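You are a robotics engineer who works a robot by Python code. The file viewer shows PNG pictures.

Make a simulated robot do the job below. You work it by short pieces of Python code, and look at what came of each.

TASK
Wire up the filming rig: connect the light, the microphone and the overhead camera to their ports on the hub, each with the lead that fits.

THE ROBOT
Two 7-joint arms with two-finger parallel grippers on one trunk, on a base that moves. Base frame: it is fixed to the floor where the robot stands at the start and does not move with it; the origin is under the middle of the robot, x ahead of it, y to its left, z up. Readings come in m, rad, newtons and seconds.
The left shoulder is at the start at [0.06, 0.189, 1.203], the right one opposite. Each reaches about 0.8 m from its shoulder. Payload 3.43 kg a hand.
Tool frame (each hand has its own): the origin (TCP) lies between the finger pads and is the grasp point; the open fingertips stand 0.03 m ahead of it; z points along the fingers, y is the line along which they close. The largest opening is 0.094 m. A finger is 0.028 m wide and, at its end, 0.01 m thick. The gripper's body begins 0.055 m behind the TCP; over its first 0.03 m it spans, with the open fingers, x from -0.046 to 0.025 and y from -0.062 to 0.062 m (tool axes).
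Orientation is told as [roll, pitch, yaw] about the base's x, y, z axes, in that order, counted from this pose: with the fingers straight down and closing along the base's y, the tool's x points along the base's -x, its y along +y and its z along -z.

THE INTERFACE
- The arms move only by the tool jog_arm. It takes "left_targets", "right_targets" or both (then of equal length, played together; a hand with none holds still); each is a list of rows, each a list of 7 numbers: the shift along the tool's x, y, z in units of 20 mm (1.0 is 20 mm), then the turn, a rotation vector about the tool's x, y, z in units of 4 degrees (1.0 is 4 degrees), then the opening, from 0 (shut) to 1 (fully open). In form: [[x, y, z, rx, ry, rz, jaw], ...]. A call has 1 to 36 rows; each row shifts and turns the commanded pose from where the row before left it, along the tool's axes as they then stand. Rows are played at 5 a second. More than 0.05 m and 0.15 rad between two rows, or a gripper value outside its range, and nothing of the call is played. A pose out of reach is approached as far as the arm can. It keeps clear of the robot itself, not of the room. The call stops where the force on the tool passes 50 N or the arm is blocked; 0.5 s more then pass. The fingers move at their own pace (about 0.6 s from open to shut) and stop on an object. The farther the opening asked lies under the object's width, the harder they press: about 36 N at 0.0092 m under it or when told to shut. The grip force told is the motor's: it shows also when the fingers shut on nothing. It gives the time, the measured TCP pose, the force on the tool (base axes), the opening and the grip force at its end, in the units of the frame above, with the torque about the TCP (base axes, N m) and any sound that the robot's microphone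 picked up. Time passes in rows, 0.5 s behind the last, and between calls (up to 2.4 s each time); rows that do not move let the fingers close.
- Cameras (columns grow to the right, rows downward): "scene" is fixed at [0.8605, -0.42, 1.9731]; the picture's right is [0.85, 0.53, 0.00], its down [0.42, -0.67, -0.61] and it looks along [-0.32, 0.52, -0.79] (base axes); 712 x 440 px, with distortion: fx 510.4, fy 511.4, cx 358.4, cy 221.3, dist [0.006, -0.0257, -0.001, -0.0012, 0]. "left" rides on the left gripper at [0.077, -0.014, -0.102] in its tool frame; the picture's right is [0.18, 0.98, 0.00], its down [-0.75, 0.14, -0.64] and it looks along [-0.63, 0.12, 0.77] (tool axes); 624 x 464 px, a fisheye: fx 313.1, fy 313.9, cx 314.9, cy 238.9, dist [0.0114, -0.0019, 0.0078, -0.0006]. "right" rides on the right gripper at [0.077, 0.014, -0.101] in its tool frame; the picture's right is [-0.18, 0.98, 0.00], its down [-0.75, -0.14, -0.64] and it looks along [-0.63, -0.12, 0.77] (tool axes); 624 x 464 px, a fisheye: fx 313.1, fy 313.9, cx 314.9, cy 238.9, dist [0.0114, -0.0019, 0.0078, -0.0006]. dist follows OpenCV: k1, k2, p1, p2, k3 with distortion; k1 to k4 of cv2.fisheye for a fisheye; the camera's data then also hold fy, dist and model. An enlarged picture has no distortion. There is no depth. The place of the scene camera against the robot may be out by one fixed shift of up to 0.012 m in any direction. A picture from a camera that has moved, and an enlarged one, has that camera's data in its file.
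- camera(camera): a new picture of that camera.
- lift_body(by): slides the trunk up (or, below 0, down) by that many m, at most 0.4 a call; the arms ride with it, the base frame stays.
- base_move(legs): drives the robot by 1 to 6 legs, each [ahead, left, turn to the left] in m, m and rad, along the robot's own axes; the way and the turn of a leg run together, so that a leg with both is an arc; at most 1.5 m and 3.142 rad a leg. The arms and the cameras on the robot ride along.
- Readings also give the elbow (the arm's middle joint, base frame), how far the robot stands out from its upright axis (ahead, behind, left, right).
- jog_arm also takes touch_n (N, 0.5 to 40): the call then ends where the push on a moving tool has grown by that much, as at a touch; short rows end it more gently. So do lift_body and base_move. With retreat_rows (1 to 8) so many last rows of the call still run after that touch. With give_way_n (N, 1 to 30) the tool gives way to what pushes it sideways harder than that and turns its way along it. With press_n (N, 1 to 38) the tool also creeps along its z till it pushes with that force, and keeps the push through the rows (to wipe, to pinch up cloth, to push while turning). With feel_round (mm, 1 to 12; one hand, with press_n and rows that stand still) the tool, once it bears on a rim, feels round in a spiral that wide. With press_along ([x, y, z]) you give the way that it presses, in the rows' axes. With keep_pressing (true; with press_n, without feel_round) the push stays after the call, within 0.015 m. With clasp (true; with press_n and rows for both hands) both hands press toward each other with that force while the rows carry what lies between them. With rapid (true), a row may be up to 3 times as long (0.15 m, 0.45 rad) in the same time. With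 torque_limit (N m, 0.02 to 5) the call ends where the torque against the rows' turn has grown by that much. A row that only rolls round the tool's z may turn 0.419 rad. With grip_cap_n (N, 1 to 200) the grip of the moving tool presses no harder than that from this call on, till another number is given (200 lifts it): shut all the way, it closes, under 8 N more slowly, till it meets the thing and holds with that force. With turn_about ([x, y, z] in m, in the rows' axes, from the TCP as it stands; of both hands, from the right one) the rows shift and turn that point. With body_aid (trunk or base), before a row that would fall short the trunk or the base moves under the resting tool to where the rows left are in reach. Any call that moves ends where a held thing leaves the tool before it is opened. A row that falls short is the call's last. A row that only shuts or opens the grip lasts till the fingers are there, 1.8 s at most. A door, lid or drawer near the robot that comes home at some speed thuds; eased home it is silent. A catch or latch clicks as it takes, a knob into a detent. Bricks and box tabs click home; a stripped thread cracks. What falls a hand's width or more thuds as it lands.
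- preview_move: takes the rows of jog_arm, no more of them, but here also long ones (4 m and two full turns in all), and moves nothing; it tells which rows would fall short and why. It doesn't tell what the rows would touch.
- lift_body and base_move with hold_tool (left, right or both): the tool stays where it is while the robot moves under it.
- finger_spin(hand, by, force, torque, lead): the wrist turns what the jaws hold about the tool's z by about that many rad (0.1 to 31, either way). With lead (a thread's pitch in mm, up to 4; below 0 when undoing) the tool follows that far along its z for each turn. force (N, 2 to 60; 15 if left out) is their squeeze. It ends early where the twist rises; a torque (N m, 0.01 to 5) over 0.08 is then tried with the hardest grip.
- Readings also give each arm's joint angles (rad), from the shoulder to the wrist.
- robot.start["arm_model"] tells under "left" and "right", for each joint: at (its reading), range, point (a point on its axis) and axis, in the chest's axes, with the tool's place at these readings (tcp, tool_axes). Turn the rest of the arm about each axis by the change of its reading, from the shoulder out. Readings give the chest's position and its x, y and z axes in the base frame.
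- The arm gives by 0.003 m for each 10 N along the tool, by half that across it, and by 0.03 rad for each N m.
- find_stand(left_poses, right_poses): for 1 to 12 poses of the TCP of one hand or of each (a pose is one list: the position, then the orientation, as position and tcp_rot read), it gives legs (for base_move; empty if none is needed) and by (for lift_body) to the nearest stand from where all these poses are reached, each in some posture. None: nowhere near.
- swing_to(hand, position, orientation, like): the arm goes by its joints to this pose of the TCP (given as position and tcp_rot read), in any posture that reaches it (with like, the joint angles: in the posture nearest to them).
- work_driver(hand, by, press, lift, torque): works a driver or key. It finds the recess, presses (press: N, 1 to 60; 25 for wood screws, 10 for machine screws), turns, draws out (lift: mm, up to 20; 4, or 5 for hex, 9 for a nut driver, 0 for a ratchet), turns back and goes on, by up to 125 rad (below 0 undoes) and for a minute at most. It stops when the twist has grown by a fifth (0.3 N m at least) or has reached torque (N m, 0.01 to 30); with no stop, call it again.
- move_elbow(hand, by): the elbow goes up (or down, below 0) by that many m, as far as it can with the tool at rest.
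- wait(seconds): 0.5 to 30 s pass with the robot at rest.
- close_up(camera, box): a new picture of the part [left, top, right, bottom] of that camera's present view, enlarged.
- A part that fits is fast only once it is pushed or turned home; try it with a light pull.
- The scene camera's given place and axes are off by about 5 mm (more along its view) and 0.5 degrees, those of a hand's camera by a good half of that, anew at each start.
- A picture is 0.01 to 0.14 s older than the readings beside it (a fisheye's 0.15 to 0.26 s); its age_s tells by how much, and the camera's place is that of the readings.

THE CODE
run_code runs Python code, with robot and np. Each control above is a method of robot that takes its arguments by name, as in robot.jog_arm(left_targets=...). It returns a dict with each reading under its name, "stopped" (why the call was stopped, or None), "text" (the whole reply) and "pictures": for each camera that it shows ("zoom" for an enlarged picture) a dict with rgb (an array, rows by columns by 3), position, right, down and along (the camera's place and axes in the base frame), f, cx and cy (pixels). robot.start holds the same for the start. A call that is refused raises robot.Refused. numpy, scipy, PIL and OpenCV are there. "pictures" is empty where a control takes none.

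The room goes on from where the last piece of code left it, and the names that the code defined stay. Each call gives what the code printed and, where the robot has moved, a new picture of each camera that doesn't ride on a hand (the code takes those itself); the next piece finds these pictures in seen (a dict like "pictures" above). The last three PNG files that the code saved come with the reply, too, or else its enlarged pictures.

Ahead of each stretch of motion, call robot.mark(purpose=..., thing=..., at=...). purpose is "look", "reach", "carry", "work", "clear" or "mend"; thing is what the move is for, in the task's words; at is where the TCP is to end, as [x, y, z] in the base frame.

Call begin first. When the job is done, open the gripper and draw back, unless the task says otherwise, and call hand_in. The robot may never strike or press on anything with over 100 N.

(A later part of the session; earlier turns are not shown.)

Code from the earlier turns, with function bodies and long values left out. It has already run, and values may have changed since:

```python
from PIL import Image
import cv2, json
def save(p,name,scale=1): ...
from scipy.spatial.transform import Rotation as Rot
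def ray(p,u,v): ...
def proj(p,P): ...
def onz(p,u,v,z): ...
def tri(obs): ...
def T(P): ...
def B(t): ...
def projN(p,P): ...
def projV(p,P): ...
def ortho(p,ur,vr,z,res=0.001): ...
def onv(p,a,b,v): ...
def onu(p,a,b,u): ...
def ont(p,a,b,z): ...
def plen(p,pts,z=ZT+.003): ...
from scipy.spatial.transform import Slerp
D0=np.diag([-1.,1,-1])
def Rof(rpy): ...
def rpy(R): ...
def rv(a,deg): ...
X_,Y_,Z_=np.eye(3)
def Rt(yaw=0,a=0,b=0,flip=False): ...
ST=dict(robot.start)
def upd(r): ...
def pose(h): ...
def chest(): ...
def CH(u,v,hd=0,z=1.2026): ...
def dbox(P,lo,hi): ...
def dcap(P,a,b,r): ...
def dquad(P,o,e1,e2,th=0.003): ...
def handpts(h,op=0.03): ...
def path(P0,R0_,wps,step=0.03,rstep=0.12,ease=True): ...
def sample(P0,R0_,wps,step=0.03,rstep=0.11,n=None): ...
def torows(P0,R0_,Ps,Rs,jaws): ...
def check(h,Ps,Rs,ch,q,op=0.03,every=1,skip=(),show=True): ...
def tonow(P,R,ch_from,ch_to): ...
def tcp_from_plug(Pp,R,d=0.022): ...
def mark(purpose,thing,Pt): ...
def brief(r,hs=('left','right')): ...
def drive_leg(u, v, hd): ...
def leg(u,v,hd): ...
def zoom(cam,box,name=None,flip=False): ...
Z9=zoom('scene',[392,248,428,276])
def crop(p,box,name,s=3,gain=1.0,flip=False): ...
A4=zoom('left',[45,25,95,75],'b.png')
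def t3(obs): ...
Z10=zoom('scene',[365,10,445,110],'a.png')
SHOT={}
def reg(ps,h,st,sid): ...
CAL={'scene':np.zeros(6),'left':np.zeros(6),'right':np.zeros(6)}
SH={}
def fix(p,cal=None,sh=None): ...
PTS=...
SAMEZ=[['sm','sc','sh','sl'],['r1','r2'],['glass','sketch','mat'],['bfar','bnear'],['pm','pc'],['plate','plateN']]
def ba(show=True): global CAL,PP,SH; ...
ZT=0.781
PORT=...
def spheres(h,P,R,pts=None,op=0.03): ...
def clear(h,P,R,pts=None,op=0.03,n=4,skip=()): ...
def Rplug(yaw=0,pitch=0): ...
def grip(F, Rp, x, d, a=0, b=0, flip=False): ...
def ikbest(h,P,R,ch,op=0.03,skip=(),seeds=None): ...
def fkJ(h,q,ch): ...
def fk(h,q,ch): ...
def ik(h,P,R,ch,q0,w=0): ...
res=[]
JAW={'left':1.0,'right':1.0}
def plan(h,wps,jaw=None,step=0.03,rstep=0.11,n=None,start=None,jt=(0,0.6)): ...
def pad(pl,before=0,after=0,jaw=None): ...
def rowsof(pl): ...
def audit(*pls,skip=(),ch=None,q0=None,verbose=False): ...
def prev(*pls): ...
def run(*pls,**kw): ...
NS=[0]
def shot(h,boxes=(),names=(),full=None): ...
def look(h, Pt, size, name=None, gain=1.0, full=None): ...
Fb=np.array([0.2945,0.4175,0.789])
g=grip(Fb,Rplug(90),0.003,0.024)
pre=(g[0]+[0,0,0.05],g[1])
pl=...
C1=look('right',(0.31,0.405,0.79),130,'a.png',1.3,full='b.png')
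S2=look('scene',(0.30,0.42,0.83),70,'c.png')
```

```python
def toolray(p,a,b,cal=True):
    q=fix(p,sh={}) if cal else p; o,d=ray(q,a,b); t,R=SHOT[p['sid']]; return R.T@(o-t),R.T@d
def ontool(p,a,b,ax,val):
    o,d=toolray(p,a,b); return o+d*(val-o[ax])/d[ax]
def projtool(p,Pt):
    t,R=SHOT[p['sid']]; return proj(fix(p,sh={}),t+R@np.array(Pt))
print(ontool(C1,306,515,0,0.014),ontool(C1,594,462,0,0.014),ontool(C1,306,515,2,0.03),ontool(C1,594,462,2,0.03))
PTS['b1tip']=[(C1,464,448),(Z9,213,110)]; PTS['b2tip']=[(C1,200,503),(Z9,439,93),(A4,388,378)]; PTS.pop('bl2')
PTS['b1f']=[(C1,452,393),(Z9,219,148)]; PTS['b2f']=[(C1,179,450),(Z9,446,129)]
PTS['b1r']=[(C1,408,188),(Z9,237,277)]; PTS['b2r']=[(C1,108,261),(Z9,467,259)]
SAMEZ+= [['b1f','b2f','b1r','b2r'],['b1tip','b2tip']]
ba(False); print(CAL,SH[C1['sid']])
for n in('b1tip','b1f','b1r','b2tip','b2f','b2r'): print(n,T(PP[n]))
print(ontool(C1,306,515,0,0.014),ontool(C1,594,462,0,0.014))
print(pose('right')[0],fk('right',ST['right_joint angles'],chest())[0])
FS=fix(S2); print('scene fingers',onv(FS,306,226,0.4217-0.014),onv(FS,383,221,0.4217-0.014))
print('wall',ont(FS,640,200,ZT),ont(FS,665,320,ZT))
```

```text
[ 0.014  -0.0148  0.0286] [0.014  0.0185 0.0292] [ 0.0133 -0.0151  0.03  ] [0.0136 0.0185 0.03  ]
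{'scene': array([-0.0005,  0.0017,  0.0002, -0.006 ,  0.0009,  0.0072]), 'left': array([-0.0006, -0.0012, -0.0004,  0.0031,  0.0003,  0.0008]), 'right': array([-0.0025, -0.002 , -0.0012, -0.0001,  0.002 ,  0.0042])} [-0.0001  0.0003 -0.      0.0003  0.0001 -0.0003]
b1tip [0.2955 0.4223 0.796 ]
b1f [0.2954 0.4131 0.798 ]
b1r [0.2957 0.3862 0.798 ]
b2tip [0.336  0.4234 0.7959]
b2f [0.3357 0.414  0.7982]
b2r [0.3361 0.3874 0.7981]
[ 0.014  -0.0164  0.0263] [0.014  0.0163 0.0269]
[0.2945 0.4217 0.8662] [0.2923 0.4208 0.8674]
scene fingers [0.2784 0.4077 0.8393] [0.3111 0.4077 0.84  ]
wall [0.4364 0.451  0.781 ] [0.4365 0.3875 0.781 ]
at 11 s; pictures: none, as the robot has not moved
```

```python
Fb=np.array([0.2955,0.4136,0.7897]); g=grip(Fb,Rplug(90.5),0.003,0.0235)
pl=plan('right',[g],n=5); r=run(pl,touch_n=6)
def setjaw(h,j,n=1,**kw):
    r=upd(robot.jog_arm(**{h+'_targets':[[0,0,0,0,0,0,j]]*n},**kw)); JAW[h]=j; brief(r,[h]); return r
if not r['stopped']: r=setjaw('right',0.0)
C2=look('right',(0.2955,0.405,0.79),110,'a.png',1.3)
S3=look('scene',(0.30,0.41,0.80),50,'c.png')
```

```text
t 13.0 stopped None
right [0.2933 0.4137 0.8113] F [-0.0129 -0.3603  0.4   ] op 0.0308 grip 0.0 q [-0.176, 1.141, 0.351, 1.216, -0.002, 0.436, -1.41]
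chest [-0.209   0.5233  1.2046] hd -0.07
["right joints allow a turn about the tool's z of: [4.363, -1.571]"]
 err [-0.0022 -0.0029 -0.0019] [-0.12  0.29  0.38]
t 13.5 stopped None
right [0.2932 0.4141 0.8114] F [ 0.5423 -1.1296 -0.3   ] op 0.0088 grip 35.7 q [-0.178, 1.141, 0.349, 1.215, -0.002, 0.44, -1.408]
chest [-0.2091  0.5233  1.2046] hd -0.07
["right joints allow a turn about the tool's z of: [4.363, -1.571]"]
at 14 s; pictures: scene, a.png, c.png
```

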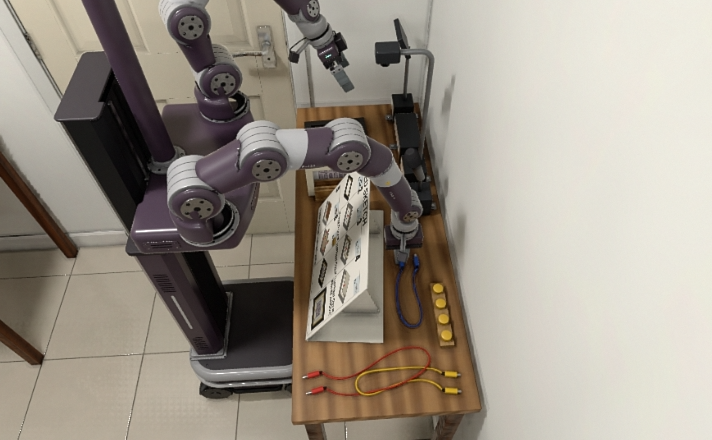

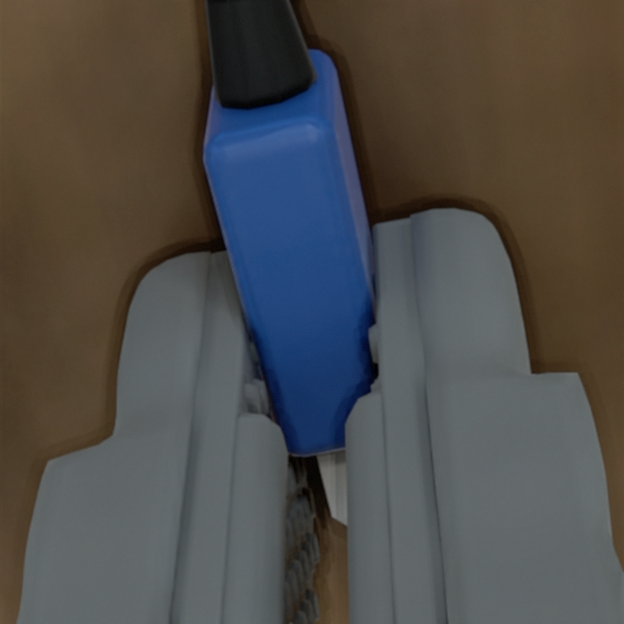

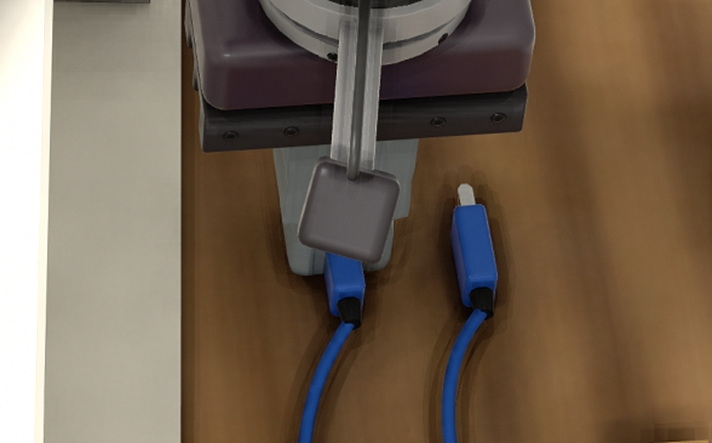

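```python
for z in(0.0125,0.0135,0.0145,0.016): print(z,'rear',ontool(C2,268,135,2,z),'front',ontool(C2,315,453,2,z))
print('width pts',[ontool(C2,a,b,2,0.0145) for a,b in[(205,152),(330,125),(288,455)]])
print('finger',ontool(C2,375,224,0,0.014),ontool(C2,224,251,0,0.014),ontool(C2,530,373,0,0.014),ontool(C2,116,436,0,0.014))
print('table-plane rear bottom',ontool(C2,318,50,2,0.029))
F3=fix(S3); print(onv(F3,305,274,0.4),onv(F3,378,268,0.4), ont(F3,346,287,0.798),ont(F3,482,282,0.798))
print(pose('right')[0],fk('right',ST['right_joint angles'],chest())[0])
```

```text
0.0125 rear [ 0.0293 -0.0014  0.0125] front [ 0.0027 -0.0031  0.0125]
0.0135 rear [ 0.0289 -0.0015  0.0135] front [ 0.0021 -0.0033  0.0135]
0.0145 rear [ 0.0286 -0.0016  0.0145] front [ 0.0014 -0.0034  0.0145]
0.016 rear [ 0.028  -0.0018  0.016 ] front [ 0.0005 -0.0036  0.016 ]
width pts [array([ 0.0282, -0.0064,  0.0145]), array([0.0284, 0.0029, 0.0145]), array([ 0.0017, -0.0056,  0.0145])]
finger [0.014  0.0041 0.0283] [ 0.014  -0.0089  0.0282] [0.014  0.0144 0.0002] [ 0.014  -0.0156  0.0009]
table-plane rear bottom [0.0289 0.0021 0.029 ]
[0.2837 0.4    0.7856] [0.3063 0.4    0.7867] [0.2941 0.3866 0.798 ] [0.3359 0.3857 0.798 ]
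[0.2932 0.4141 0.8114] [0.2923 0.4133 0.8139]
at 14 s; pictures: none, as the robot has not moved
```

```python
HF=np.array([0.292,0.635,1.075]); HR=Rplug(18,35); HB=45
a=grip(HF,HR,0.0,0.022,0,HB-90); b=grip(HF,HR,-0.0295,0.022,4,HB)
bpre=(b[0]-b[1][:,2]*0.05,b[1])
def mid(Ra,Rb,t): return Slerp([0,1],Rot.from_matrix([Ra,Rb]))(t).as_matrix()
P0,R0_=pose('right')
pr=plan('right',[((0.305,0.42,0.90),R0_),((0.318,0.46,1.0),mid(R0_,a[1],0.2)),((0.305,0.545,1.075),mid(R0_,a[1],0.62)),a],step=0.03,rstep=0.10)
n=len(pr['Ps']); Pl,Rl=pose('left')
pl=plan('left',[((0.19,0.76,1.13),mid(Rl,b[1],0.55)),bpre],jaw=0.45,n=n-6); pl=pad(pl,before=6)
audit(pl,pr,skip=('table',),verbose=False); prev(pl,pr); print(a[0],b[0],bpre[0])
```

```text
left rows 20 ikerr 0.0000 dq 0.14 j6 0.25..0.80 end q [ 0.26 -0.26  1.1   1.87  1.9   0.8  -1.9 ] [(0.041, 'camhead', 'body', 15), (0.048, 'board', 'fing', 19), (0.089, 'campost', 'body', 16), (0.11, 'mic', 'fing', 19)]
right rows 20 ikerr 0.0000 dq 0.14 j6 0.46..0.90 end q [-0.29  0.56  0.4   1.55  1.52  0.8  -1.53] [(0.033, 'board', 'fore', 0), (0.042, 'mic', 'fing', 15), (0.063, 'wall', 'body', 7), (0.069, 'supp', 'cam', 19)]
arm-arm (np.float64(0.045), 'fing', 'body', 19)
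preview: every row is in reach
[0.2883 0.6174 1.0877] [0.2546 0.6392 1.0699] [0.2217 0.6656 1.0968]
at 14 s; pictures: scene
```

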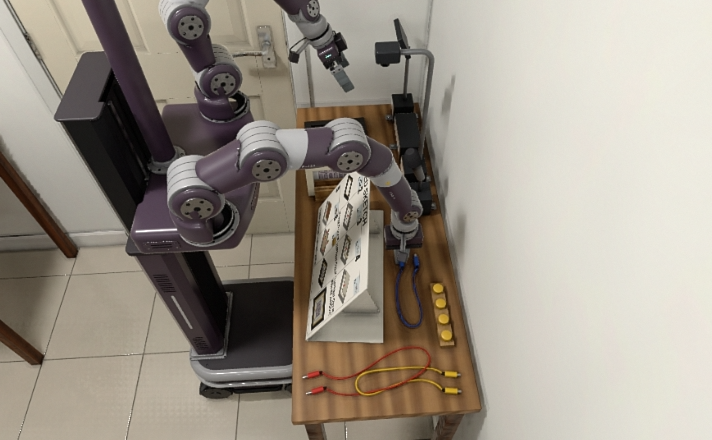

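```python
mark('carry','blue camera lead, first plug, to the left hand',a[0])
r=run(pl,pr)
Pc=HF-HR[:,0]*0.02
D1=look('left',Pc,130,'a.png',1.3)
D2=look('right',Pc,160,'b.png',1.3)
S4=look('scene',(0.3,0.48,0.85),110,'c.png')
```

```text
t 18.6 stopped None
left [0.2182 0.6645 1.0999] F [-0.1882 -0.6038 -0.5   ] op 0.0424 grip 0.1 q [0.25, -0.295, 1.127, 1.873, 1.902, 0.787, -1.892]
right [0.2879 0.6193 1.0884] F [ 0.1137 -0.6979  0.1   ] op 0.0088 grip 35.7 q [-0.288, 0.483, 0.536, 1.47, 1.511, 0.798, -1.515]
chest [-0.2083  0.5247  1.2067] hd -0.07
["left joints allow a turn about the tool's z of: [1.047, -5.236]", "right joints allow a turn about the tool's z of: [4.538, -1.571]"]
 err [-0.0036 -0.001   0.0031] [0.39 0.05 0.21]
 err [-0.0005  0.0018  0.0007] [-0.13 -0.11 -0.17]
at 19 s; pictures: scene, a.png, b.png, c.png
```

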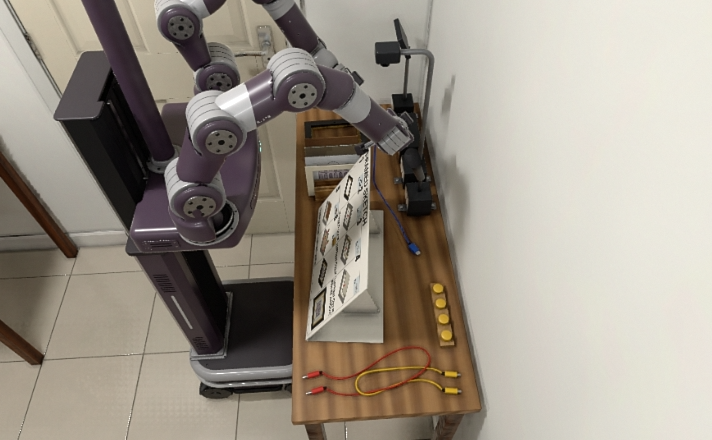

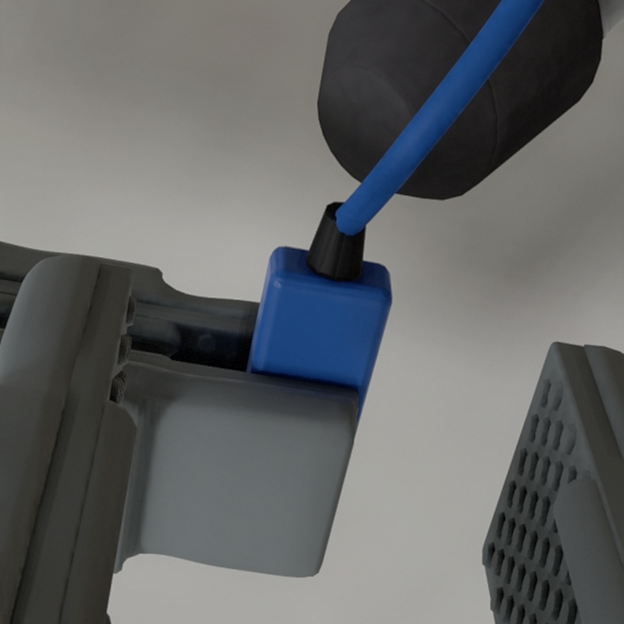

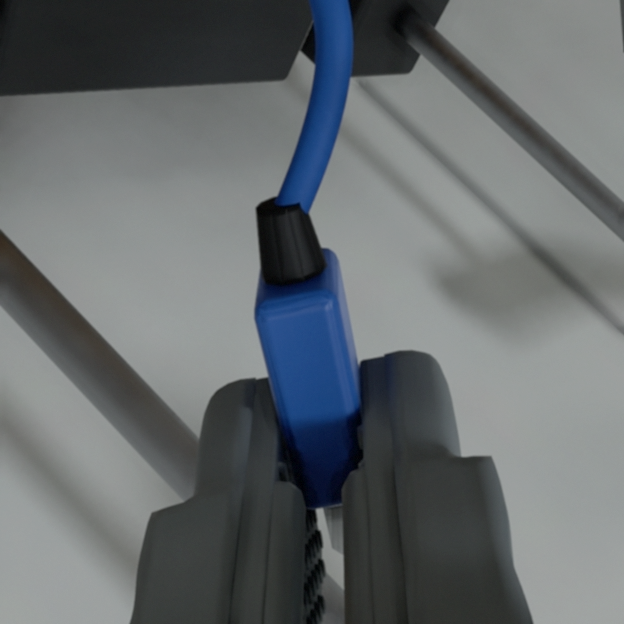

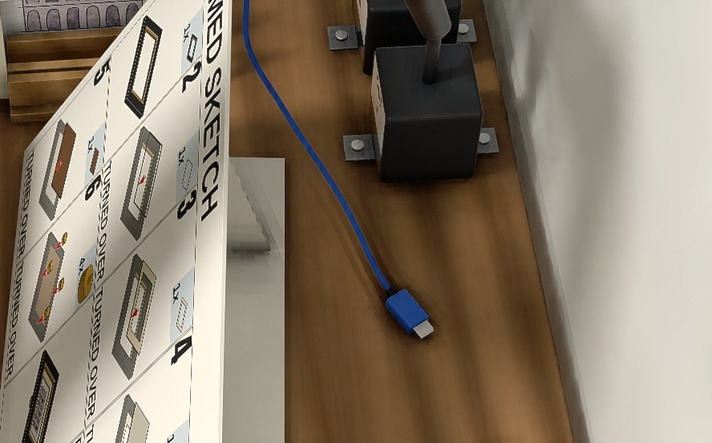

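```python
def plugmodel(kind):
    L=[]
    if kind=='blue':
        def box(x0,x1,w,t):
            c=[np.array([x,sy*w/2,sz*t/2]) for x in(x0,x1) for sy,sz in((1,1),(1,-1),(-1,-1),(-1,1))]
            return [(c[i],c[(i+1)%4]) for i in range(4)]+[(c[4+i],c[4+(i+1)%4]) for i in range(4)]+[(c[i],c[i+4]) for i in range(4)]
        L+=box(-0.028,0,0.017,0.0105)+box(0,0.0105,0.012,0.0045)
    def ring(x,r): 
        c=[np.array([x,r*np.cos(t),r*np.sin(t)]) for t in np.linspace(0,2*np.pi,17)]; return list(zip(c[:-1],c[1:]))
    if kind!='blue':
        rt,lt=(0.00175,0.014) if kind=='red' else (0.00275,0.0095)
        L+=ring(0,0.00625)+ring(-0.028,0.00625)+ring(0,rt)+ring(lt,rt*0.6)
    return L+ring(-0.028,0.004)+ring(-0.0355,0.003)
def draw(p,segs,name,gain=1.3,s=1.5,box=None,sh=None):
    im=(255*(np.asarray(p['rgb'])/255.)**(1/gain)).astype(np.uint8); o=np.zeros(2)
    if box: im=im[box[1]:box[3],box[0]:box[2]]; o=np.array(box[:2])
    im=cv2.resize(im,None,fx=s,fy=s,interpolation=cv2.INTER_CUBIC); q=fix(p,sh=sh)
    for a,b,*c in segs:
        A,Bq=[tuple((((proj(q,B(x))-o+0.5)*s-0.5)*16).round().astype(int)) for x in(a,b)]; cv2.line(im,A,Bq,c[0] if c else (0,255,0),1,cv2.LINE_AA,4)
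    Image.fromarray(im).save(name)
def plugsegs(kind,F,Rp): return [(F+Rp@a,F+Rp@b) for a,b in plugmodel(kind)]
def fingsegs(P,R,op,col=(255,0,0)):
    S=[]
    for s in(-1,1):
        c=[P+R@np.array([x,s*(op/2+0.001),z]) for x,z in((0.014,0),(0.014,0.03),(-0.014,0.03),(-0.014,0))]; S+=[(c[i],c[i+1],col) for i in range(3)]
    return S
Pa,Ra=pose('right'); Pb,Rb=pose('left')
Fp=Pa+Ra@np.array([0.0005,0,0.022]); Rp=np.stack([-Ra[:,0],-Ra[:,2],-Ra[:,1]],1); print(np.linalg.det(Rp))
segs=plugsegs('blue',Fp,Rp)+fingsegs(Pa,Ra,0.0088)+fingsegs(Pb,Rb,0.0424,(255,255,0))
draw(D1,segs,'a.png'); draw(D2,segs,'b.png')
P,e=tri([(fix(D1),344,212),(fix(D2),283,205)]); print('boot end',Ra.T@(T(P)-Pa),e)
```

```text
1.0000000000000007
boot end [ 0.0377 -0.0021  0.0219] [0.0008, 0.0008]
at 19 s; pictures: a.png, b.png
```

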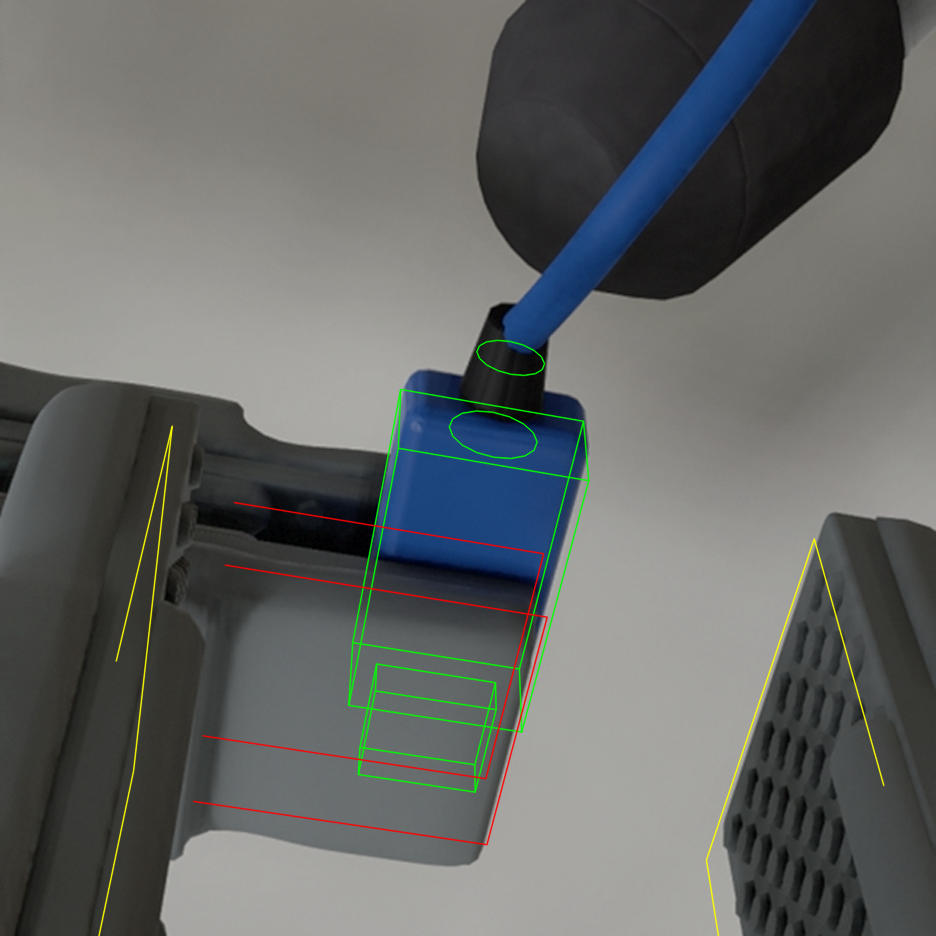

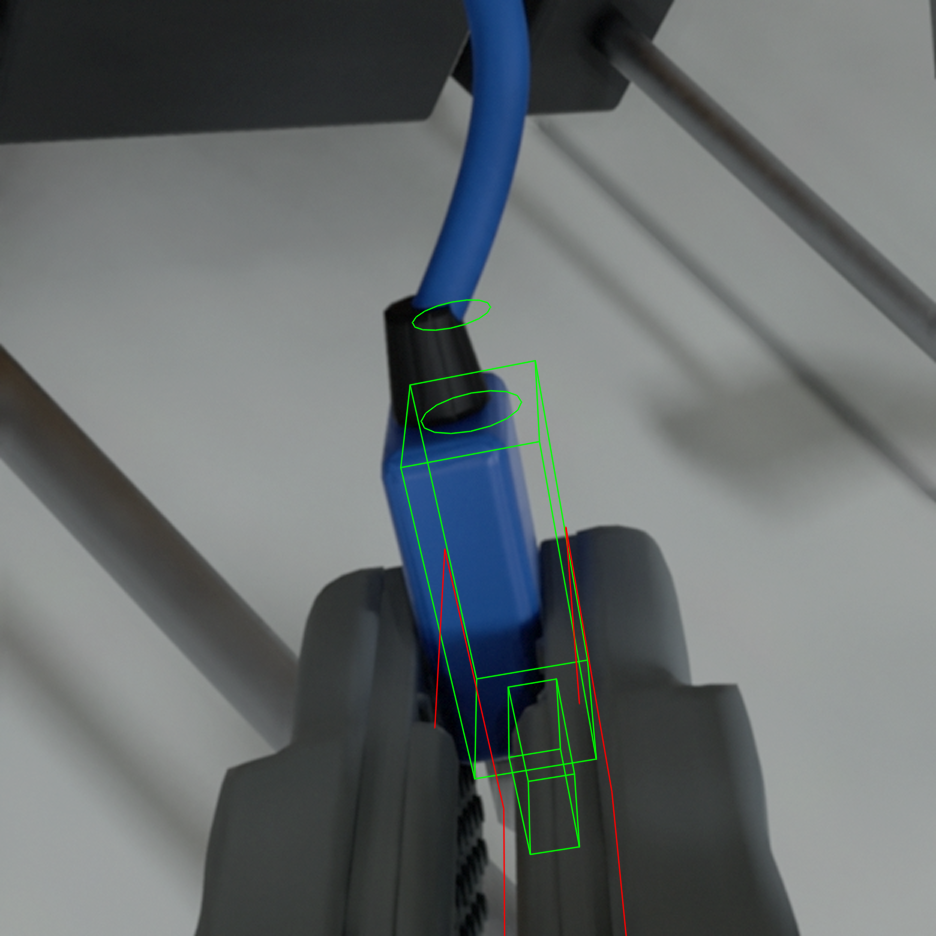

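```python
RpB=np.stack([-Ra[:,0],-Ra[:,2],-Ra[:,1]],1)
if RpB[:,2]@(-Rb[:,2])<0: RpB=RpB@rv(X_,180)
b=grip(Fp,RpB,-0.0298,0.0225,4,0); print(np.degrees(Rot.from_matrix(b[1]@Rb.T).magnitude()), Rb.T@(b[0]-Pb))
mark('reach','blue camera lead, first plug, from the right hand',b[0])
pl=plan('left',[b],n=5,jaw=0.34); audit(pl); r=run(pl,touch_n=4)
Pc=Fp-RpB[:,0]*0.02
D3=look('left',Pc,130,'a.png',1.3)
D4=look('right',Pc,160,'b.png',1.3)
```

```text
0.6686743940916298 [-0.0008  0.004   0.0514]
left rows 5 ikerr 0.0000 dq 0.05 j6 0.76..0.78 end q [ 0.14 -0.15  1.19  1.69  2.05  0.76 -1.95] [(0.035, 'board', 'fing', 2), (0.048, 'camhead', 'body', 0), (0.062, 'mic', 'fing', 4), (0.096, 'campost', 'body', 0)]
t 21.8 stopped None
left [0.2556 0.6421 1.0695] F [0.7563 0.1949 0.1   ] op 0.0323 grip 0.1 q [0.143, -0.103, 1.157, 1.703, 2.059, 0.785, -1.981]
chest [-0.2088  0.5252  1.211 ] hd -0.07
["left joints allow a turn about the tool's z of: [1.222, -5.236]"]
 err [ 0.0024  0.001  -0.0008] [-0.28 -0.03 -0.25]
at 22 s; pictures: scene, a.png, b.png
```

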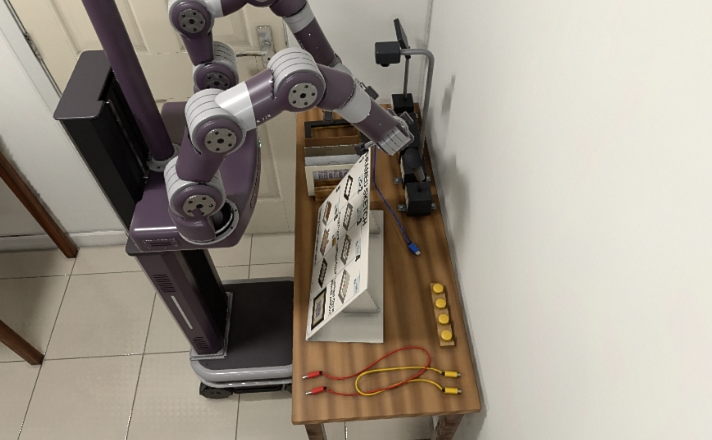

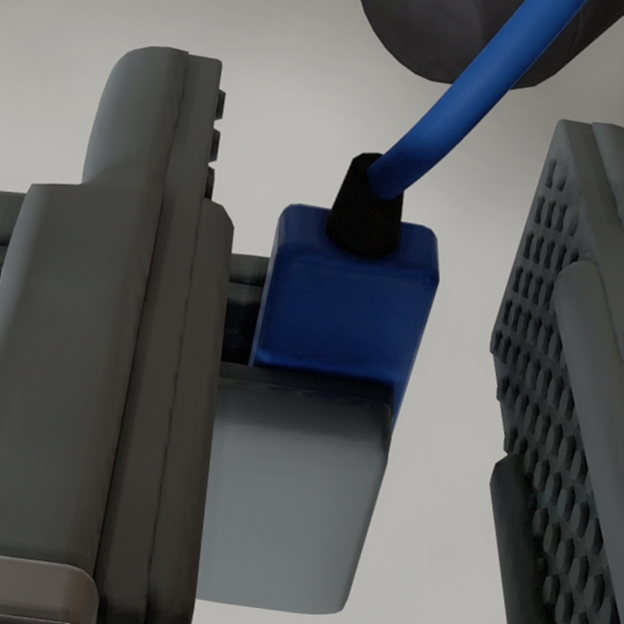

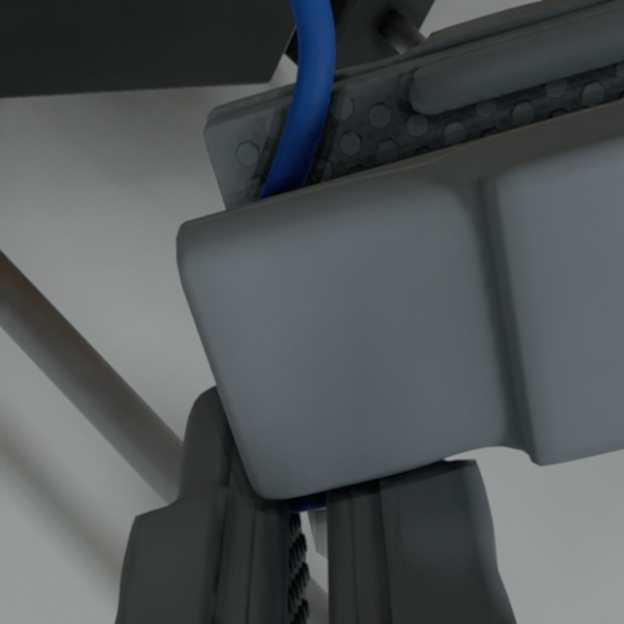

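```python
print(pose('right')[0],Pa)
Pa,Ra=pose('right'); Pb,Rb=pose('left'); Fp=Pa+Ra@np.array([0.0005,0,0.022])
print('plug front in B',Rb.T@(Fp-Pb),'axis',Rb.T@(-Ra[:,0]))
print('B finger corners in A',[Ra.T@(Pb+Rb@np.array([-0.014,s*0.016,z])-Pa) for s in(-1,1) for z in(0.03,0.0)])
print('B fingers, own cam',ontool(D3,221,61,2,0.03),ontool(D3,560,121,2,0.03),ontool(D3,491,348,2,0.03))
for z in(0.0165,0.0175,0.0185): print(z,'plug face',[ontool(D3,a,b,2,z) for a,b in[(272,258),(438,282),(253,362),(408,388)]])
print('B near finger in A cam',[ontool(D4,a,b,2,0.022-0.016-0.009) for a,b in[(180,235),(268,498),(445,460)]])
```

```text
[0.2881 0.6192 1.0883] [0.2879 0.6193 1.0884]
plug front in B [-0.0283 -0.0014  0.0233] axis [-0.9977 -0.0001  0.0685]
B finger corners in A [array([ 0.0143, -0.0075,  0.0074]), array([0.0163, 0.0224, 0.0076]), array([ 0.0143, -0.0077,  0.0394]), array([0.0163, 0.0222, 0.0396])]
B fingers, own cam [ 0.0147 -0.015   0.03  ] [0.0147 0.0193 0.03  ] [-0.0138  0.0195  0.03  ]
0.0165 plug face [array([ 0.0019, -0.0074,  0.0165]), array([0.0022, 0.0089, 0.0165]), array([-0.0108, -0.0074,  0.0165]), array([-0.0111,  0.0089,  0.0165])]
0.0175 plug face [array([ 0.0012, -0.0074,  0.0175]), array([0.0015, 0.0091, 0.0175]), array([-0.0115, -0.0073,  0.0175]), array([-0.0118,  0.0091,  0.0175])]
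0.0185 plug face [array([ 0.0006, -0.0073,  0.0185]), array([0.0009, 0.0093, 0.0185]), array([-0.0123, -0.0073,  0.0185]), array([-0.0126,  0.0093,  0.0185])]
B near finger in A cam [array([ 0.0436, -0.0075, -0.003 ]), array([ 0.0146, -0.0056, -0.003 ]), array([ 0.0157,  0.0137, -0.003 ])]
at 22 s; pictures: none, as the robot has not moved
```

```python
r=upd(robot.jog_arm(left_targets=[[0.02,-0.06,0,0,0,0,0.34],[0,0,0,0,0,0,0]])); JAW['left']=0; brief(r)
D5=look('left',Fp-RpB[:,0]*0.015,130,'a.png',1.4)
```

```text
t 22.5 stopped None
left [0.2543 0.6417 1.0696] F [-0.9414  0.0615 -0.1   ] op 0.0157 grip 35.9 q [0.14, -0.108, 1.159, 1.707, 2.065, 0.784, -1.983]
right [0.2879 0.6194 1.0884] F [0.1396 0.0227 0.    ] op 0.0088 grip 35.8 q [-0.288, 0.478, 0.562, 1.45, 1.515, 0.798, -1.518]
chest [-0.2091  0.5253  1.211 ] hd -0.07
["left joints allow a turn about the tool's z of: [1.222, -5.236]"]
at 23 s; pictures: scene, a.png
```

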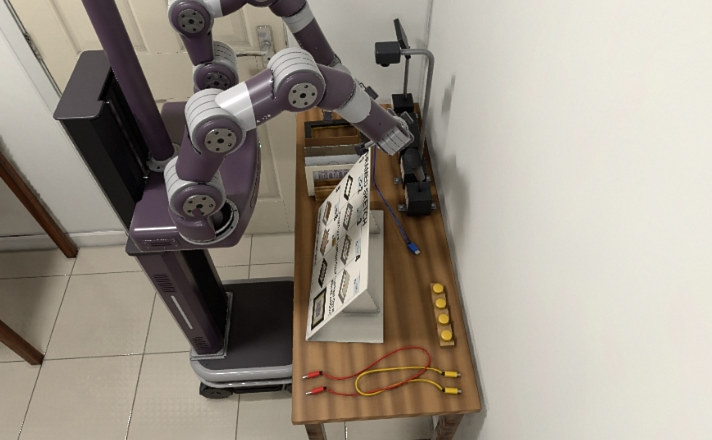

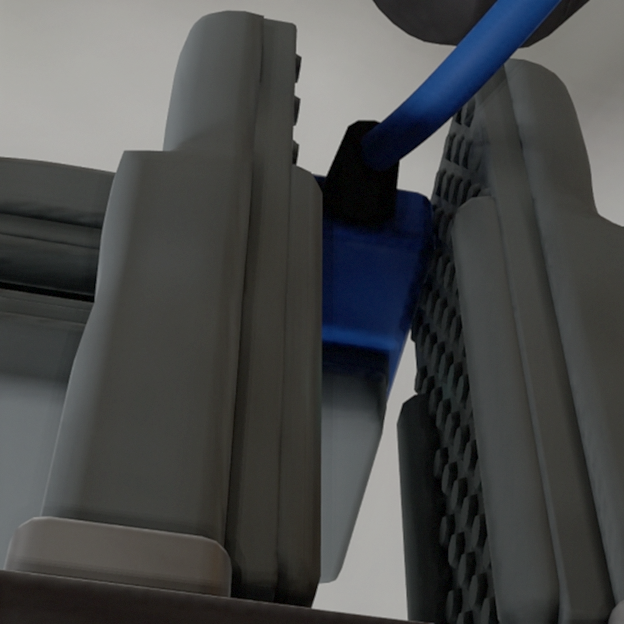

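```python
S5=look('scene',(0.33,0.45,0.785),40,'a.png'); F5=fix(S5)
F4=fix(S4); p1=ont(F4,419,322,ZT+.009); p2=ont(F4,394,294,ZT+.009); print(p1,p2,np.degrees(np.arctan2(*(p1-p2)[1::-1])))
yaw=np.degrees(np.arctan2(*(p1-p2)[1::-1])); F=np.r_[p1[:2],ZT+.005]
for cu,cv in((-0.209,0.525),(-0.18,0.5),(-0.16,0.45)):
  for al in(0,8):
    g=grip(F,Rplug(yaw),-0.019,0.026,al)
    for h in('left','right'): print(cu,cv,al,h,ikbest(h,*g,CH(cu,cv,0,1.21),0.035,('table',),seeds=[[0,1.3,-0.1,1.5,0,0.4,0.7]]))
for cv in(0.525,0.6,0.68):
  for k in('cam','hcam'):
    for h in('left','right'): print(cv,k,h,ikbest(h,*grip(PORT[k],np.eye(3),-0.022,0.024,4),CH(-0.209,cv,0,1.21),0.017,('table','boxes'),seeds=[[0,1.1,0.3,1.3,0,0.4,0]]))
```

```text
[0.3419 0.436  0.79  ] [0.3275 0.4606 0.79  ] -59.76830097327176
-0.209 0.525 0 left [([(0.016, 'board', 'fore'), (0.029, 'supp', 'cam'), (0.054, 'wall', 'body')], array([-0.5 ,  1.75, -0.26,  0.76,  0.  ,  0.89, -0.55]))]
-0.209 0.525 0 right [([(0.047, 'board', 'fore'), (0.048, 'mic', 'cam'), (0.054, 'wall', 'body')], array([-0.24,  1.5 , -0.16,  1.23,  0.  ,  0.57,  1.28]))]
-0.209 0.525 8 left [([(0.02, 'board', 'fore'), (0.022, 'supp', 'cam'), (0.054, 'boxes', 'body')], array([-0.46,  1.6 , -0.2 ,  1.04,  0.14,  0.59, -0.69]))]
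-0.209 0.525 8 right [([(0.033, 'board', 'fore'), (0.044, 'boxes', 'cam'), (0.046, 'mic', 'cam')], array([-0.3 ,  1.47, -0.13,  1.27, -0.27,  0.52,  1.58]))]
-0.18 0.5 0 left [([(0.029, 'supp', 'cam'), (0.04, 'board', 'fore'), (0.054, 'wall', 'body')], array([-0.48,  1.55, -0.18,  1.13,  0.  ,  0.65, -0.56]))]
-0.18 0.5 0 right [([(0.048, 'mic', 'cam'), (0.054, 'wall', 'body'), (0.055, 'board', 'fore')], array([-0.3 ,  1.43, -0.12,  1.35,  0.  ,  0.48,  1.34]))]
-0.18 0.5 8 left [([(0.022, 'supp', 'cam'), (0.034, 'board', 'fore'), (0.054, 'boxes', 'body')], array([-0.44,  1.46, -0.12,  1.29,  0.2 ,  0.41, -0.78]))]
-0.18 0.5 8 right [([(0.04, 'board', 'fore'), (0.044, 'boxes', 'cam'), (0.046, 'mic', 'cam')], array([-0.37,  1.41, -0.1 ,  1.37, -0.32,  0.45,  1.7 ]))]
-0.16 0.45 0 left [([(0.029, 'supp', 'cam'), (0.054, 'wall', 'body'), (0.055, 'board', 'fore')], array([-0.41,  1.42, -0.11,  1.37,  0.  ,  0.47, -0.64]))]
-0.16 0.45 0 right [([(0.048, 'mic', 'cam'), (0.054, 'wall', 'body'), (0.056, 'boxes', 'cam')], array([-0.42,  1.43, -0.12,  1.36,  0.  ,  0.48,  1.46]))]
-0.16 0.45 8 left [([(0.022, 'supp', 'cam'), (0.045, 'board', 'fore'), (0.054, 'boxes', 'body')], array([-0.36,  1.35, -0.04,  1.47,  0.33,  0.28, -0.99]))]
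-0.16 0.45 8 right [([(0.041, 'board', 'fore'), (0.044, 'boxes', 'cam'), (0.046, 'mic', 'cam')], array([-0.48,  1.42, -0.1 ,  1.36, -0.31,  0.48,  1.8 ]))]
0.525 cam left [([(-0.03, 'camhead', 'fore'), (0.014, 'campost', 'fore'), (0.024, 'rack', 'cam')], array([-0.01,  1.05,  0.32,  1.35, -0.  ,  0.35,  0.01]))]
0.525 cam right []
0.525 hcam left [([(0.013, 'camhead', 'fore'), (0.024, 'rack', 'cam'), (0.056, 'campost', 'fore')], array([ 0.21,  1.08,  0.3 ,  1.31,  0.04,  0.39, -0.25]))]
0.525 hcam right []
0.6 cam left [([(-0.027, 'camhead', 'fore'), (0.018, 'campost', 'fore'), (0.024, 'rack', 'cam')], array([-0.18,  1.07,  0.31,  1.33, -0.03,  0.37,  0.21]))]
0.6 cam right [([(0.024, 'rack', 'cam'), (0.025, 'campost', 'body'), (0.029, 'camhead', 'fore')], array([-0.6 ,  1.39,  0.09,  0.88, -0.06,  0.73,  0.64]))]
0.6 hcam left [([(0.024, 'rack', 'cam'), (0.025, 'camhead', 'fore'), (0.06, 'campost', 'body')], array([ 0.05,  1.05,  0.32,  1.35,  0.01,  0.35, -0.06]))]
0.6 hcam right []
0.68 cam left [([(-0.018, 'camhead', 'fore'), (0.024, 'rack', 'cam'), (0.025, 'campost', 'body')], array([-0.34,  1.13,  0.26,  1.24, -0.05,  0.45,  0.39]))]
0.68 cam right [([(-0.003, 'camhead', 'fore'), (0.024, 'rack', 'cam'), (0.025, 'campost', 'body')], array([-0.46,  1.21,  0.21,  1.12, -0.06,  0.54,  0.51]))]
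0.68 hcam left [([(0.024, 'rack', 'cam'), (0.038, 'camhead', 'fore'), (0.06, 'campost', 'body')], array([-0.13,  1.06,  0.31,  1.34, -0.03,  0.36,  0.16]))]
0.68 hcam right [([(0.024, 'camhead', 'fore'), (0.036, 'rack', 'cam'), (0.06, 'campost', 'body')], array([-0.63,  1.45,  0.04,  0.8 , -0.06,  0.79,  0.66]))]
at 23 s; pictures: a.png
```

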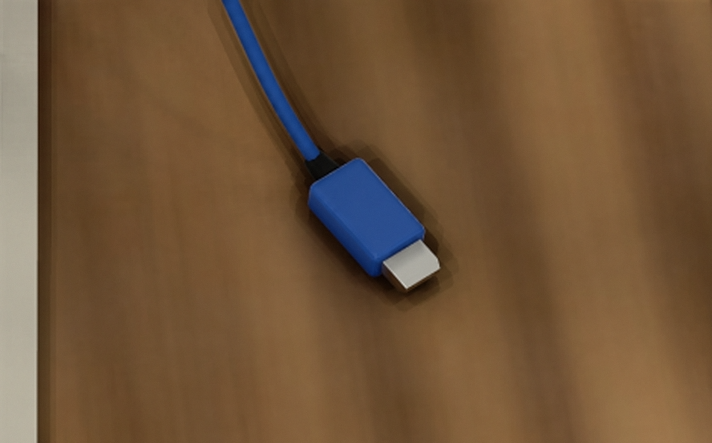

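```python
qL=np.array(ST['left_joint angles'])
for cz in(1.21,1.12,1.04):
  for cu,cv in((-0.209,0.525),(-0.25,0.525),(-0.29,0.525),(-0.32,0.525)):
    s=''
    for k in('cam','hcam','hmic','hlight','light'):
        x=ikbest('left',*grip(PORT[k],np.eye(3),-0.03,0.0225,4),CH(cu,cv,0,cz),0.017,('table','boxes','rack','lwall'),seeds=[[0,0.8,0.6,1.3,0,0.4,0]])
        s+=' | %s %s'%(k,('%.3f %s j6 %.2f j3 %.2f'%(x[0][0][0][0],x[0][0][0][1],x[0][1][5],x[0][1][2])) if x else '-')
    print(cz,cu,s)
```

```text
1.21 -0.209  | cam -0.018 camhead j6 0.37 j3 0.58 | hcam 0.017 camhead j6 0.41 j3 0.56 | hmic 0.054 camhead j6 0.45 j3 0.52 | hlight 0.030 light j6 0.52 j3 0.47 | light 0.021 light j6 0.71 j3 0.32
1.21 -0.25  | cam 0.006 camhead j6 0.51 j3 0.48 | hcam 0.030 camhead j6 0.54 j3 0.45 | hmic 0.058 frame j6 0.59 j3 0.41 | hlight 0.030 light j6 0.66 j3 0.35 | light 0.021 light j6 0.90 j3 0.13
1.21 -0.29  | cam 0.028 camhead j6 0.66 j3 0.35 | hcam 0.051 camhead j6 0.71 j3 0.32 | hmic 0.058 frame j6 0.76 j3 0.27 | hlight 0.030 light j6 0.86 j3 0.18 | light -
1.21 -0.32  | cam 0.033 campost j6 0.81 j3 0.22 | hcam 0.059 frame j6 0.87 j3 0.16 | hmic 0.058 frame j6 0.93 j3 -0.06 | hlight - | light -
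1.12 -0.209  | cam 0.003 camhead j6 0.49 j3 0.56 | hcam 0.026 camhead j6 0.52 j3 0.54 | hmic 0.058 camhead j6 0.56 j3 0.51 | hlight 0.030 light j6 0.62 j3 0.46 | light 0.021 light j6 0.79 j3 0.34
1.12 -0.25  | cam 0.021 camhead j6 0.61 j3 0.46 | hcam 0.042 camhead j6 0.64 j3 0.44 | hmic 0.058 frame j6 0.69 j3 0.41 | hlight 0.030 light j6 0.75 j3 0.36 | light 0.021 light j6 0.93 j3 0.15
1.12 -0.29  | cam 0.033 campost j6 0.75 j3 0.36 | hcam 0.059 frame j6 0.78 j3 0.33 | hmic 0.058 frame j6 0.83 j3 0.29 | hlight 0.030 light j6 0.90 j3 0.23 | light -
1.12 -0.32  | cam 0.033 campost j6 0.87 j3 0.25 | hcam 0.059 frame j6 0.91 j3 0.22 | hmic 0.058 frame j6 0.93 j3 -0.21 | hlight - | light -
1.04 -0.209  | cam 0.026 camhead j6 0.65 j3 0.50 | hcam 0.044 camhead j6 0.67 j3 0.48 | hmic 0.058 frame j6 0.71 j3 0.46 | hlight 0.030 light j6 0.76 j3 0.42 | light 0.021 light j6 0.91 j3 0.30
1.04 -0.25  | cam 0.033 campost j6 0.75 j3 0.42 | hcam 0.059 camhead j6 0.78 j3 0.40 | hmic 0.058 frame j6 0.82 j3 0.37 | hlight 0.030 light j6 0.88 j3 0.32 | light -
1.04 -0.29  | cam 0.033 campost j6 0.88 j3 0.32 | hcam 0.059 frame j6 0.91 j3 0.29 | hmic 0.058 frame j6 0.93 j3 0.11 | hlight - | light -
1.04 -0.32  | cam - | hcam - | hmic - | hlight - | light -
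at 23 s; pictures: none, as the robot has not moved
```

```python
Pa,Ra=pose('right'); Pb,Rb=pose('left'); Fp=Pa+Ra@np.array([0.0005,0,0.022])
HOLD={}
def sethold(h,Ft,pitch):
    # Ft: front face in tool axes; pitch: lean of the tool back from square to the plug
    HOLD[h]=(np.array(Ft,float),pitch)
def held(h,F,yaw=0,pitch=0,b=0):
    Ft,al=HOLD[h]; R=Rplug(yaw,pitch)@rv(X_,-b)@rv(Y_,-al)@D0; return np.array(F,float)-R@Ft,R
print(Rb.T@(Fp-Pb),np.degrees(np.arcsin((Rb.T@(-Ra[:,0]))[2])))
sethold('left',(-0.0288,0,0.0235),4.0)
pre=held('left',PORT['hcam']-[0.0105+0.007,0,0])
wps=[held('left',(0.29,0.685,1.03),12,25,45),held('left',(0.295,0.735,0.95),5,8,38),held('left',(0.303,0.79,0.87),0,0,14),pre]
pl=plan('left',wps,step=0.025,rstep=0.09)
for cv in(0.525,0.6):
    ch=CH(-0.209,cv,0,1.211); q={'left':ik('left',Pb,Rb,ch,ST['left_joint angles'])[0]}; audit(pl,ch=ch,q0=q,verbose=True,skip=('table','boxes'))
```

```text
[-0.0293 -0.0008  0.0237] 3.8480934946542806
0 [0.254 0.651 1.064] [ 0.18 -0.05  1.13  1.69  1.98  0.79 -1.93] 0.000 [(0.041, 'board', 'fing'), (0.055, 'camhead', 'wrist')]
1 [0.254 0.668 1.052] [ 0.25  0.04  1.08  1.66  1.83  0.81 -1.85] 0.000 [(0.05, 'board', 'fing'), (0.058, 'camhead', 'wrist')]
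2 [0.254 0.686 1.037] [ 0.31  0.15  1.02  1.61  1.67  0.83 -1.76] 0.000 [(0.066, 'board', 'fing'), (0.067, 'camhead', 'wrist')]
3 [0.254 0.702 1.021] [ 0.35  0.25  0.95  1.57  1.53  0.83 -1.66] 0.000 [(0.075, 'mic', 'fing'), (0.078, 'camhead', 'wrist')]
4 [0.256 0.717 1.003] [ 0.37  0.35  0.88  1.52  1.39  0.81 -1.55] 0.000 [(0.081, 'rack', 'fing'), (0.084, 'camhead', 'fore')]
5 [0.258 0.73  0.984] [ 0.39  0.46  0.81  1.47  1.26  0.8  -1.42] 0.000 [(0.069, 'rack', 'fing'), (0.084, 'camhead', 'fore')]
6 [0.261 0.742 0.967] [ 0.4   0.57  0.74  1.41  1.12  0.81 -1.29] 0.000 [(0.06, 'rack', 'fing'), (0.083, 'camhead', 'fore')]
7 [0.263 0.754 0.951] [ 0.39  0.62  0.7   1.38  1.02  0.76 -1.21] 0.000 [(0.055, 'rack', 'fing'), (0.081, 'camhead', 'fore')]
8 [0.265 0.765 0.937] [ 0.38  0.66  0.67  1.36  0.93  0.7  -1.14] 0.000 [(0.051, 'rack', 'fing'), (0.075, 'camhead', 'fore')]
9 [0.267 0.775 0.924] [ 0.36  0.7   0.64  1.35  0.83  0.64 -1.06] 0.000 [(0.049, 'rack', 'fing'), (0.069, 'camhead', 'fore')]
10 [0.269 0.784 0.911] [ 0.34  0.75  0.6   1.34  0.72  0.59 -0.95] 0.000 [(0.051, 'rack', 'fing'), (0.062, 'camhead', 'fore')]
11 [0.272 0.792 0.897] [ 0.32  0.8   0.56  1.33  0.59  0.54 -0.83] 0.000 [(0.053, 'rack', 'fing'), (0.054, 'camhead', 'fore')]
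12 [0.274 0.799 0.883] [ 0.3   0.85  0.53  1.32  0.47  0.48 -0.71] 0.000 [(0.044, 'camhead', 'fore'), (0.054, 'rack', 'fing')]
13 [0.277 0.804 0.868] [ 0.27  0.9   0.51  1.32  0.32  0.4  -0.56] 0.000 [(0.034, 'camhead', 'fore'), (0.041, 'rack', 'cam')]
14 [0.279 0.808 0.855] [ 0.24  0.94  0.48  1.31  0.16  0.35 -0.39] 0.000 [(0.025, 'camhead', 'fore'), (0.027, 'rack', 'cam')]
15 [0.281 0.81  0.848] [ 0.23  0.96  0.48  1.31  0.05  0.33 -0.27] 0.000 [(0.02, 'camhead', 'fore'), (0.02, 'rack', 'cam')]
left rows 16 ikerr 0.0001 dq 0.17 j6 0.33..0.83 end q [ 0.23  0.96  0.48  1.31  0.05  0.33 -0.27] [(0.02, 'camhead', 'fore', 15), (0.02, 'rack', 'cam', 15), (0.041, 'board', 'fing', 0), (0.044, 'frame', 'fing', 15)]
0 [0.254 0.651 1.064] [-0.09 -0.1   1.19  1.66  2.27  0.7  -1.99] 0.000 [(0.041, 'board', 'fing'), (0.055, 'camhead', 'wrist')]
1 [0.254 0.668 1.052] [-0.01 -0.02  1.14  1.65  2.1   0.72 -1.9 ] 0.000 [(0.05, 'board', 'fing'), (0.058, 'camhead', 'wrist')]
2 [0.254 0.686 1.037] [ 0.07  0.08  1.08  1.63  1.93  0.75 -1.81] 0.000 [(0.066, 'board', 'fing'), (0.067, 'camhead', 'wrist')]
3 [0.254 0.702 1.021] [ 0.13  0.17  1.02  1.6   1.78  0.75 -1.71] 0.000 [(0.075, 'mic', 'fing'), (0.078, 'camhead', 'wrist')]
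4 [0.256 0.717 1.003] [ 0.16  0.28  0.94  1.57  1.63  0.73 -1.6 ] 0.000 [(0.081, 'rack', 'fing'), (0.084, 'mic', 'fing')]
5 [0.258 0.73  0.984] [ 0.19  0.39  0.86  1.53  1.48  0.72 -1.47] 0.000 [(0.069, 'rack', 'fing'), (0.088, 'camhead', 'fore')]
6 [0.261 0.742 0.967] [ 0.21  0.5   0.78  1.49  1.32  0.72 -1.34] 0.000 [(0.06, 'rack', 'fing'), (0.09, 'camhead', 'fore')]
7 [0.263 0.754 0.951] [ 0.21  0.57  0.73  1.47  1.22  0.67 -1.25] 0.000 [(0.055, 'rack', 'fing'), (0.085, 'light', 'fore')]
8 [0.265 0.765 0.937] [ 0.2   0.61  0.69  1.46  1.12  0.61 -1.17] 0.000 [(0.051, 'rack', 'fing'), (0.08, 'light', 'fore')]
9 [0.267 0.775 0.924] [ 0.18  0.67  0.64  1.45  1.01  0.55 -1.07] 0.000 [(0.049, 'rack', 'fing'), (0.076, 'light', 'fore')]
10 [0.269 0.784 0.911] [ 0.17  0.73  0.58  1.45  0.88  0.49 -0.95] 0.000 [(0.051, 'rack', 'fing'), (0.071, 'camhead', 'fore')]
11 [0.272 0.792 0.897] [ 0.15  0.79  0.51  1.45  0.72  0.44 -0.8 ] 0.000 [(0.053, 'rack', 'fing'), (0.063, 'camhead', 'fore')]
12 [0.274 0.799 0.883] [ 0.12  0.86  0.46  1.45  0.57  0.38 -0.64] 0.000 [(0.053, 'camhead', 'fore'), (0.054, 'rack', 'fing')]
13 [0.277 0.804 0.868] [ 0.09  0.92  0.41  1.46  0.38  0.32 -0.45] 0.000 [(0.041, 'rack', 'cam'), (0.042, 'camhead', 'fore')]
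14 [0.279 0.808 0.855] [ 0.07  0.98  0.36  1.46  0.16  0.27 -0.22] 0.000 [(0.027, 'rack', 'cam'), (0.033, 'camhead', 'fore')]
15 [0.281 0.81  0.848] [ 0.05  1.01  0.34  1.46  0.01  0.26 -0.06] 0.000 [(0.02, 'rack', 'cam'), (0.028, 'camhead', 'fore')]
left rows 16 ikerr 0.0001 dq 0.23 j6 0.26..0.75 end q [ 0.05  1.01  0.34  1.46  0.01  0.26 -0.06] [(0.02, 'rack', 'cam', 15), (0.028, 'camhead', 'fore', 15), (0.041, 'board', 'fing', 0), (0.044, 'frame', 'fing', 15)]
at 23 s; pictures: none, as the robot has not moved
```

```python
F10=fix(Z10); print(ont(F10,280,141,1.261),ont(F10,280,187,1.261),ont(F10,222,146,1.261),ont(F10,333,140,1.261))
S6=look('scene',(0.12,0.55,1.2),190)
segs=[]; im=np.asarray(S6['rgb']).astype(np.uint8).copy(); im=cv2.resize(im,None,fx=1.5,fy=1.5); q6=fix(S6)
for h in('right','left'):
    P,R,pts=fk(h,ST[h+'_joint angles'],chest()); C,rr,nm=spheres(h,P,R,pts,0.01)
    for c,r_,n_ in list(zip(C,rr,nm))[52:]:
        p=proj(q6,B(c)); d=(B(c)-q6['position'])@q6['along']; cv2.circle(im,tuple((p*1.5).astype(int)),int(r_*q6['f']/d*1.5),(0,255,0) if h=='right' else (255,255,0),1,cv2.LINE_AA)
Image.fromarray(im).save('a.png')
```

```text
[0.2698 0.7261 1.261 ] [0.2658 0.6844 1.261 ] [0.2382 0.7236 1.261 ] [0.2985 0.7251 1.261 ]
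at 23 s; pictures: a.png
```

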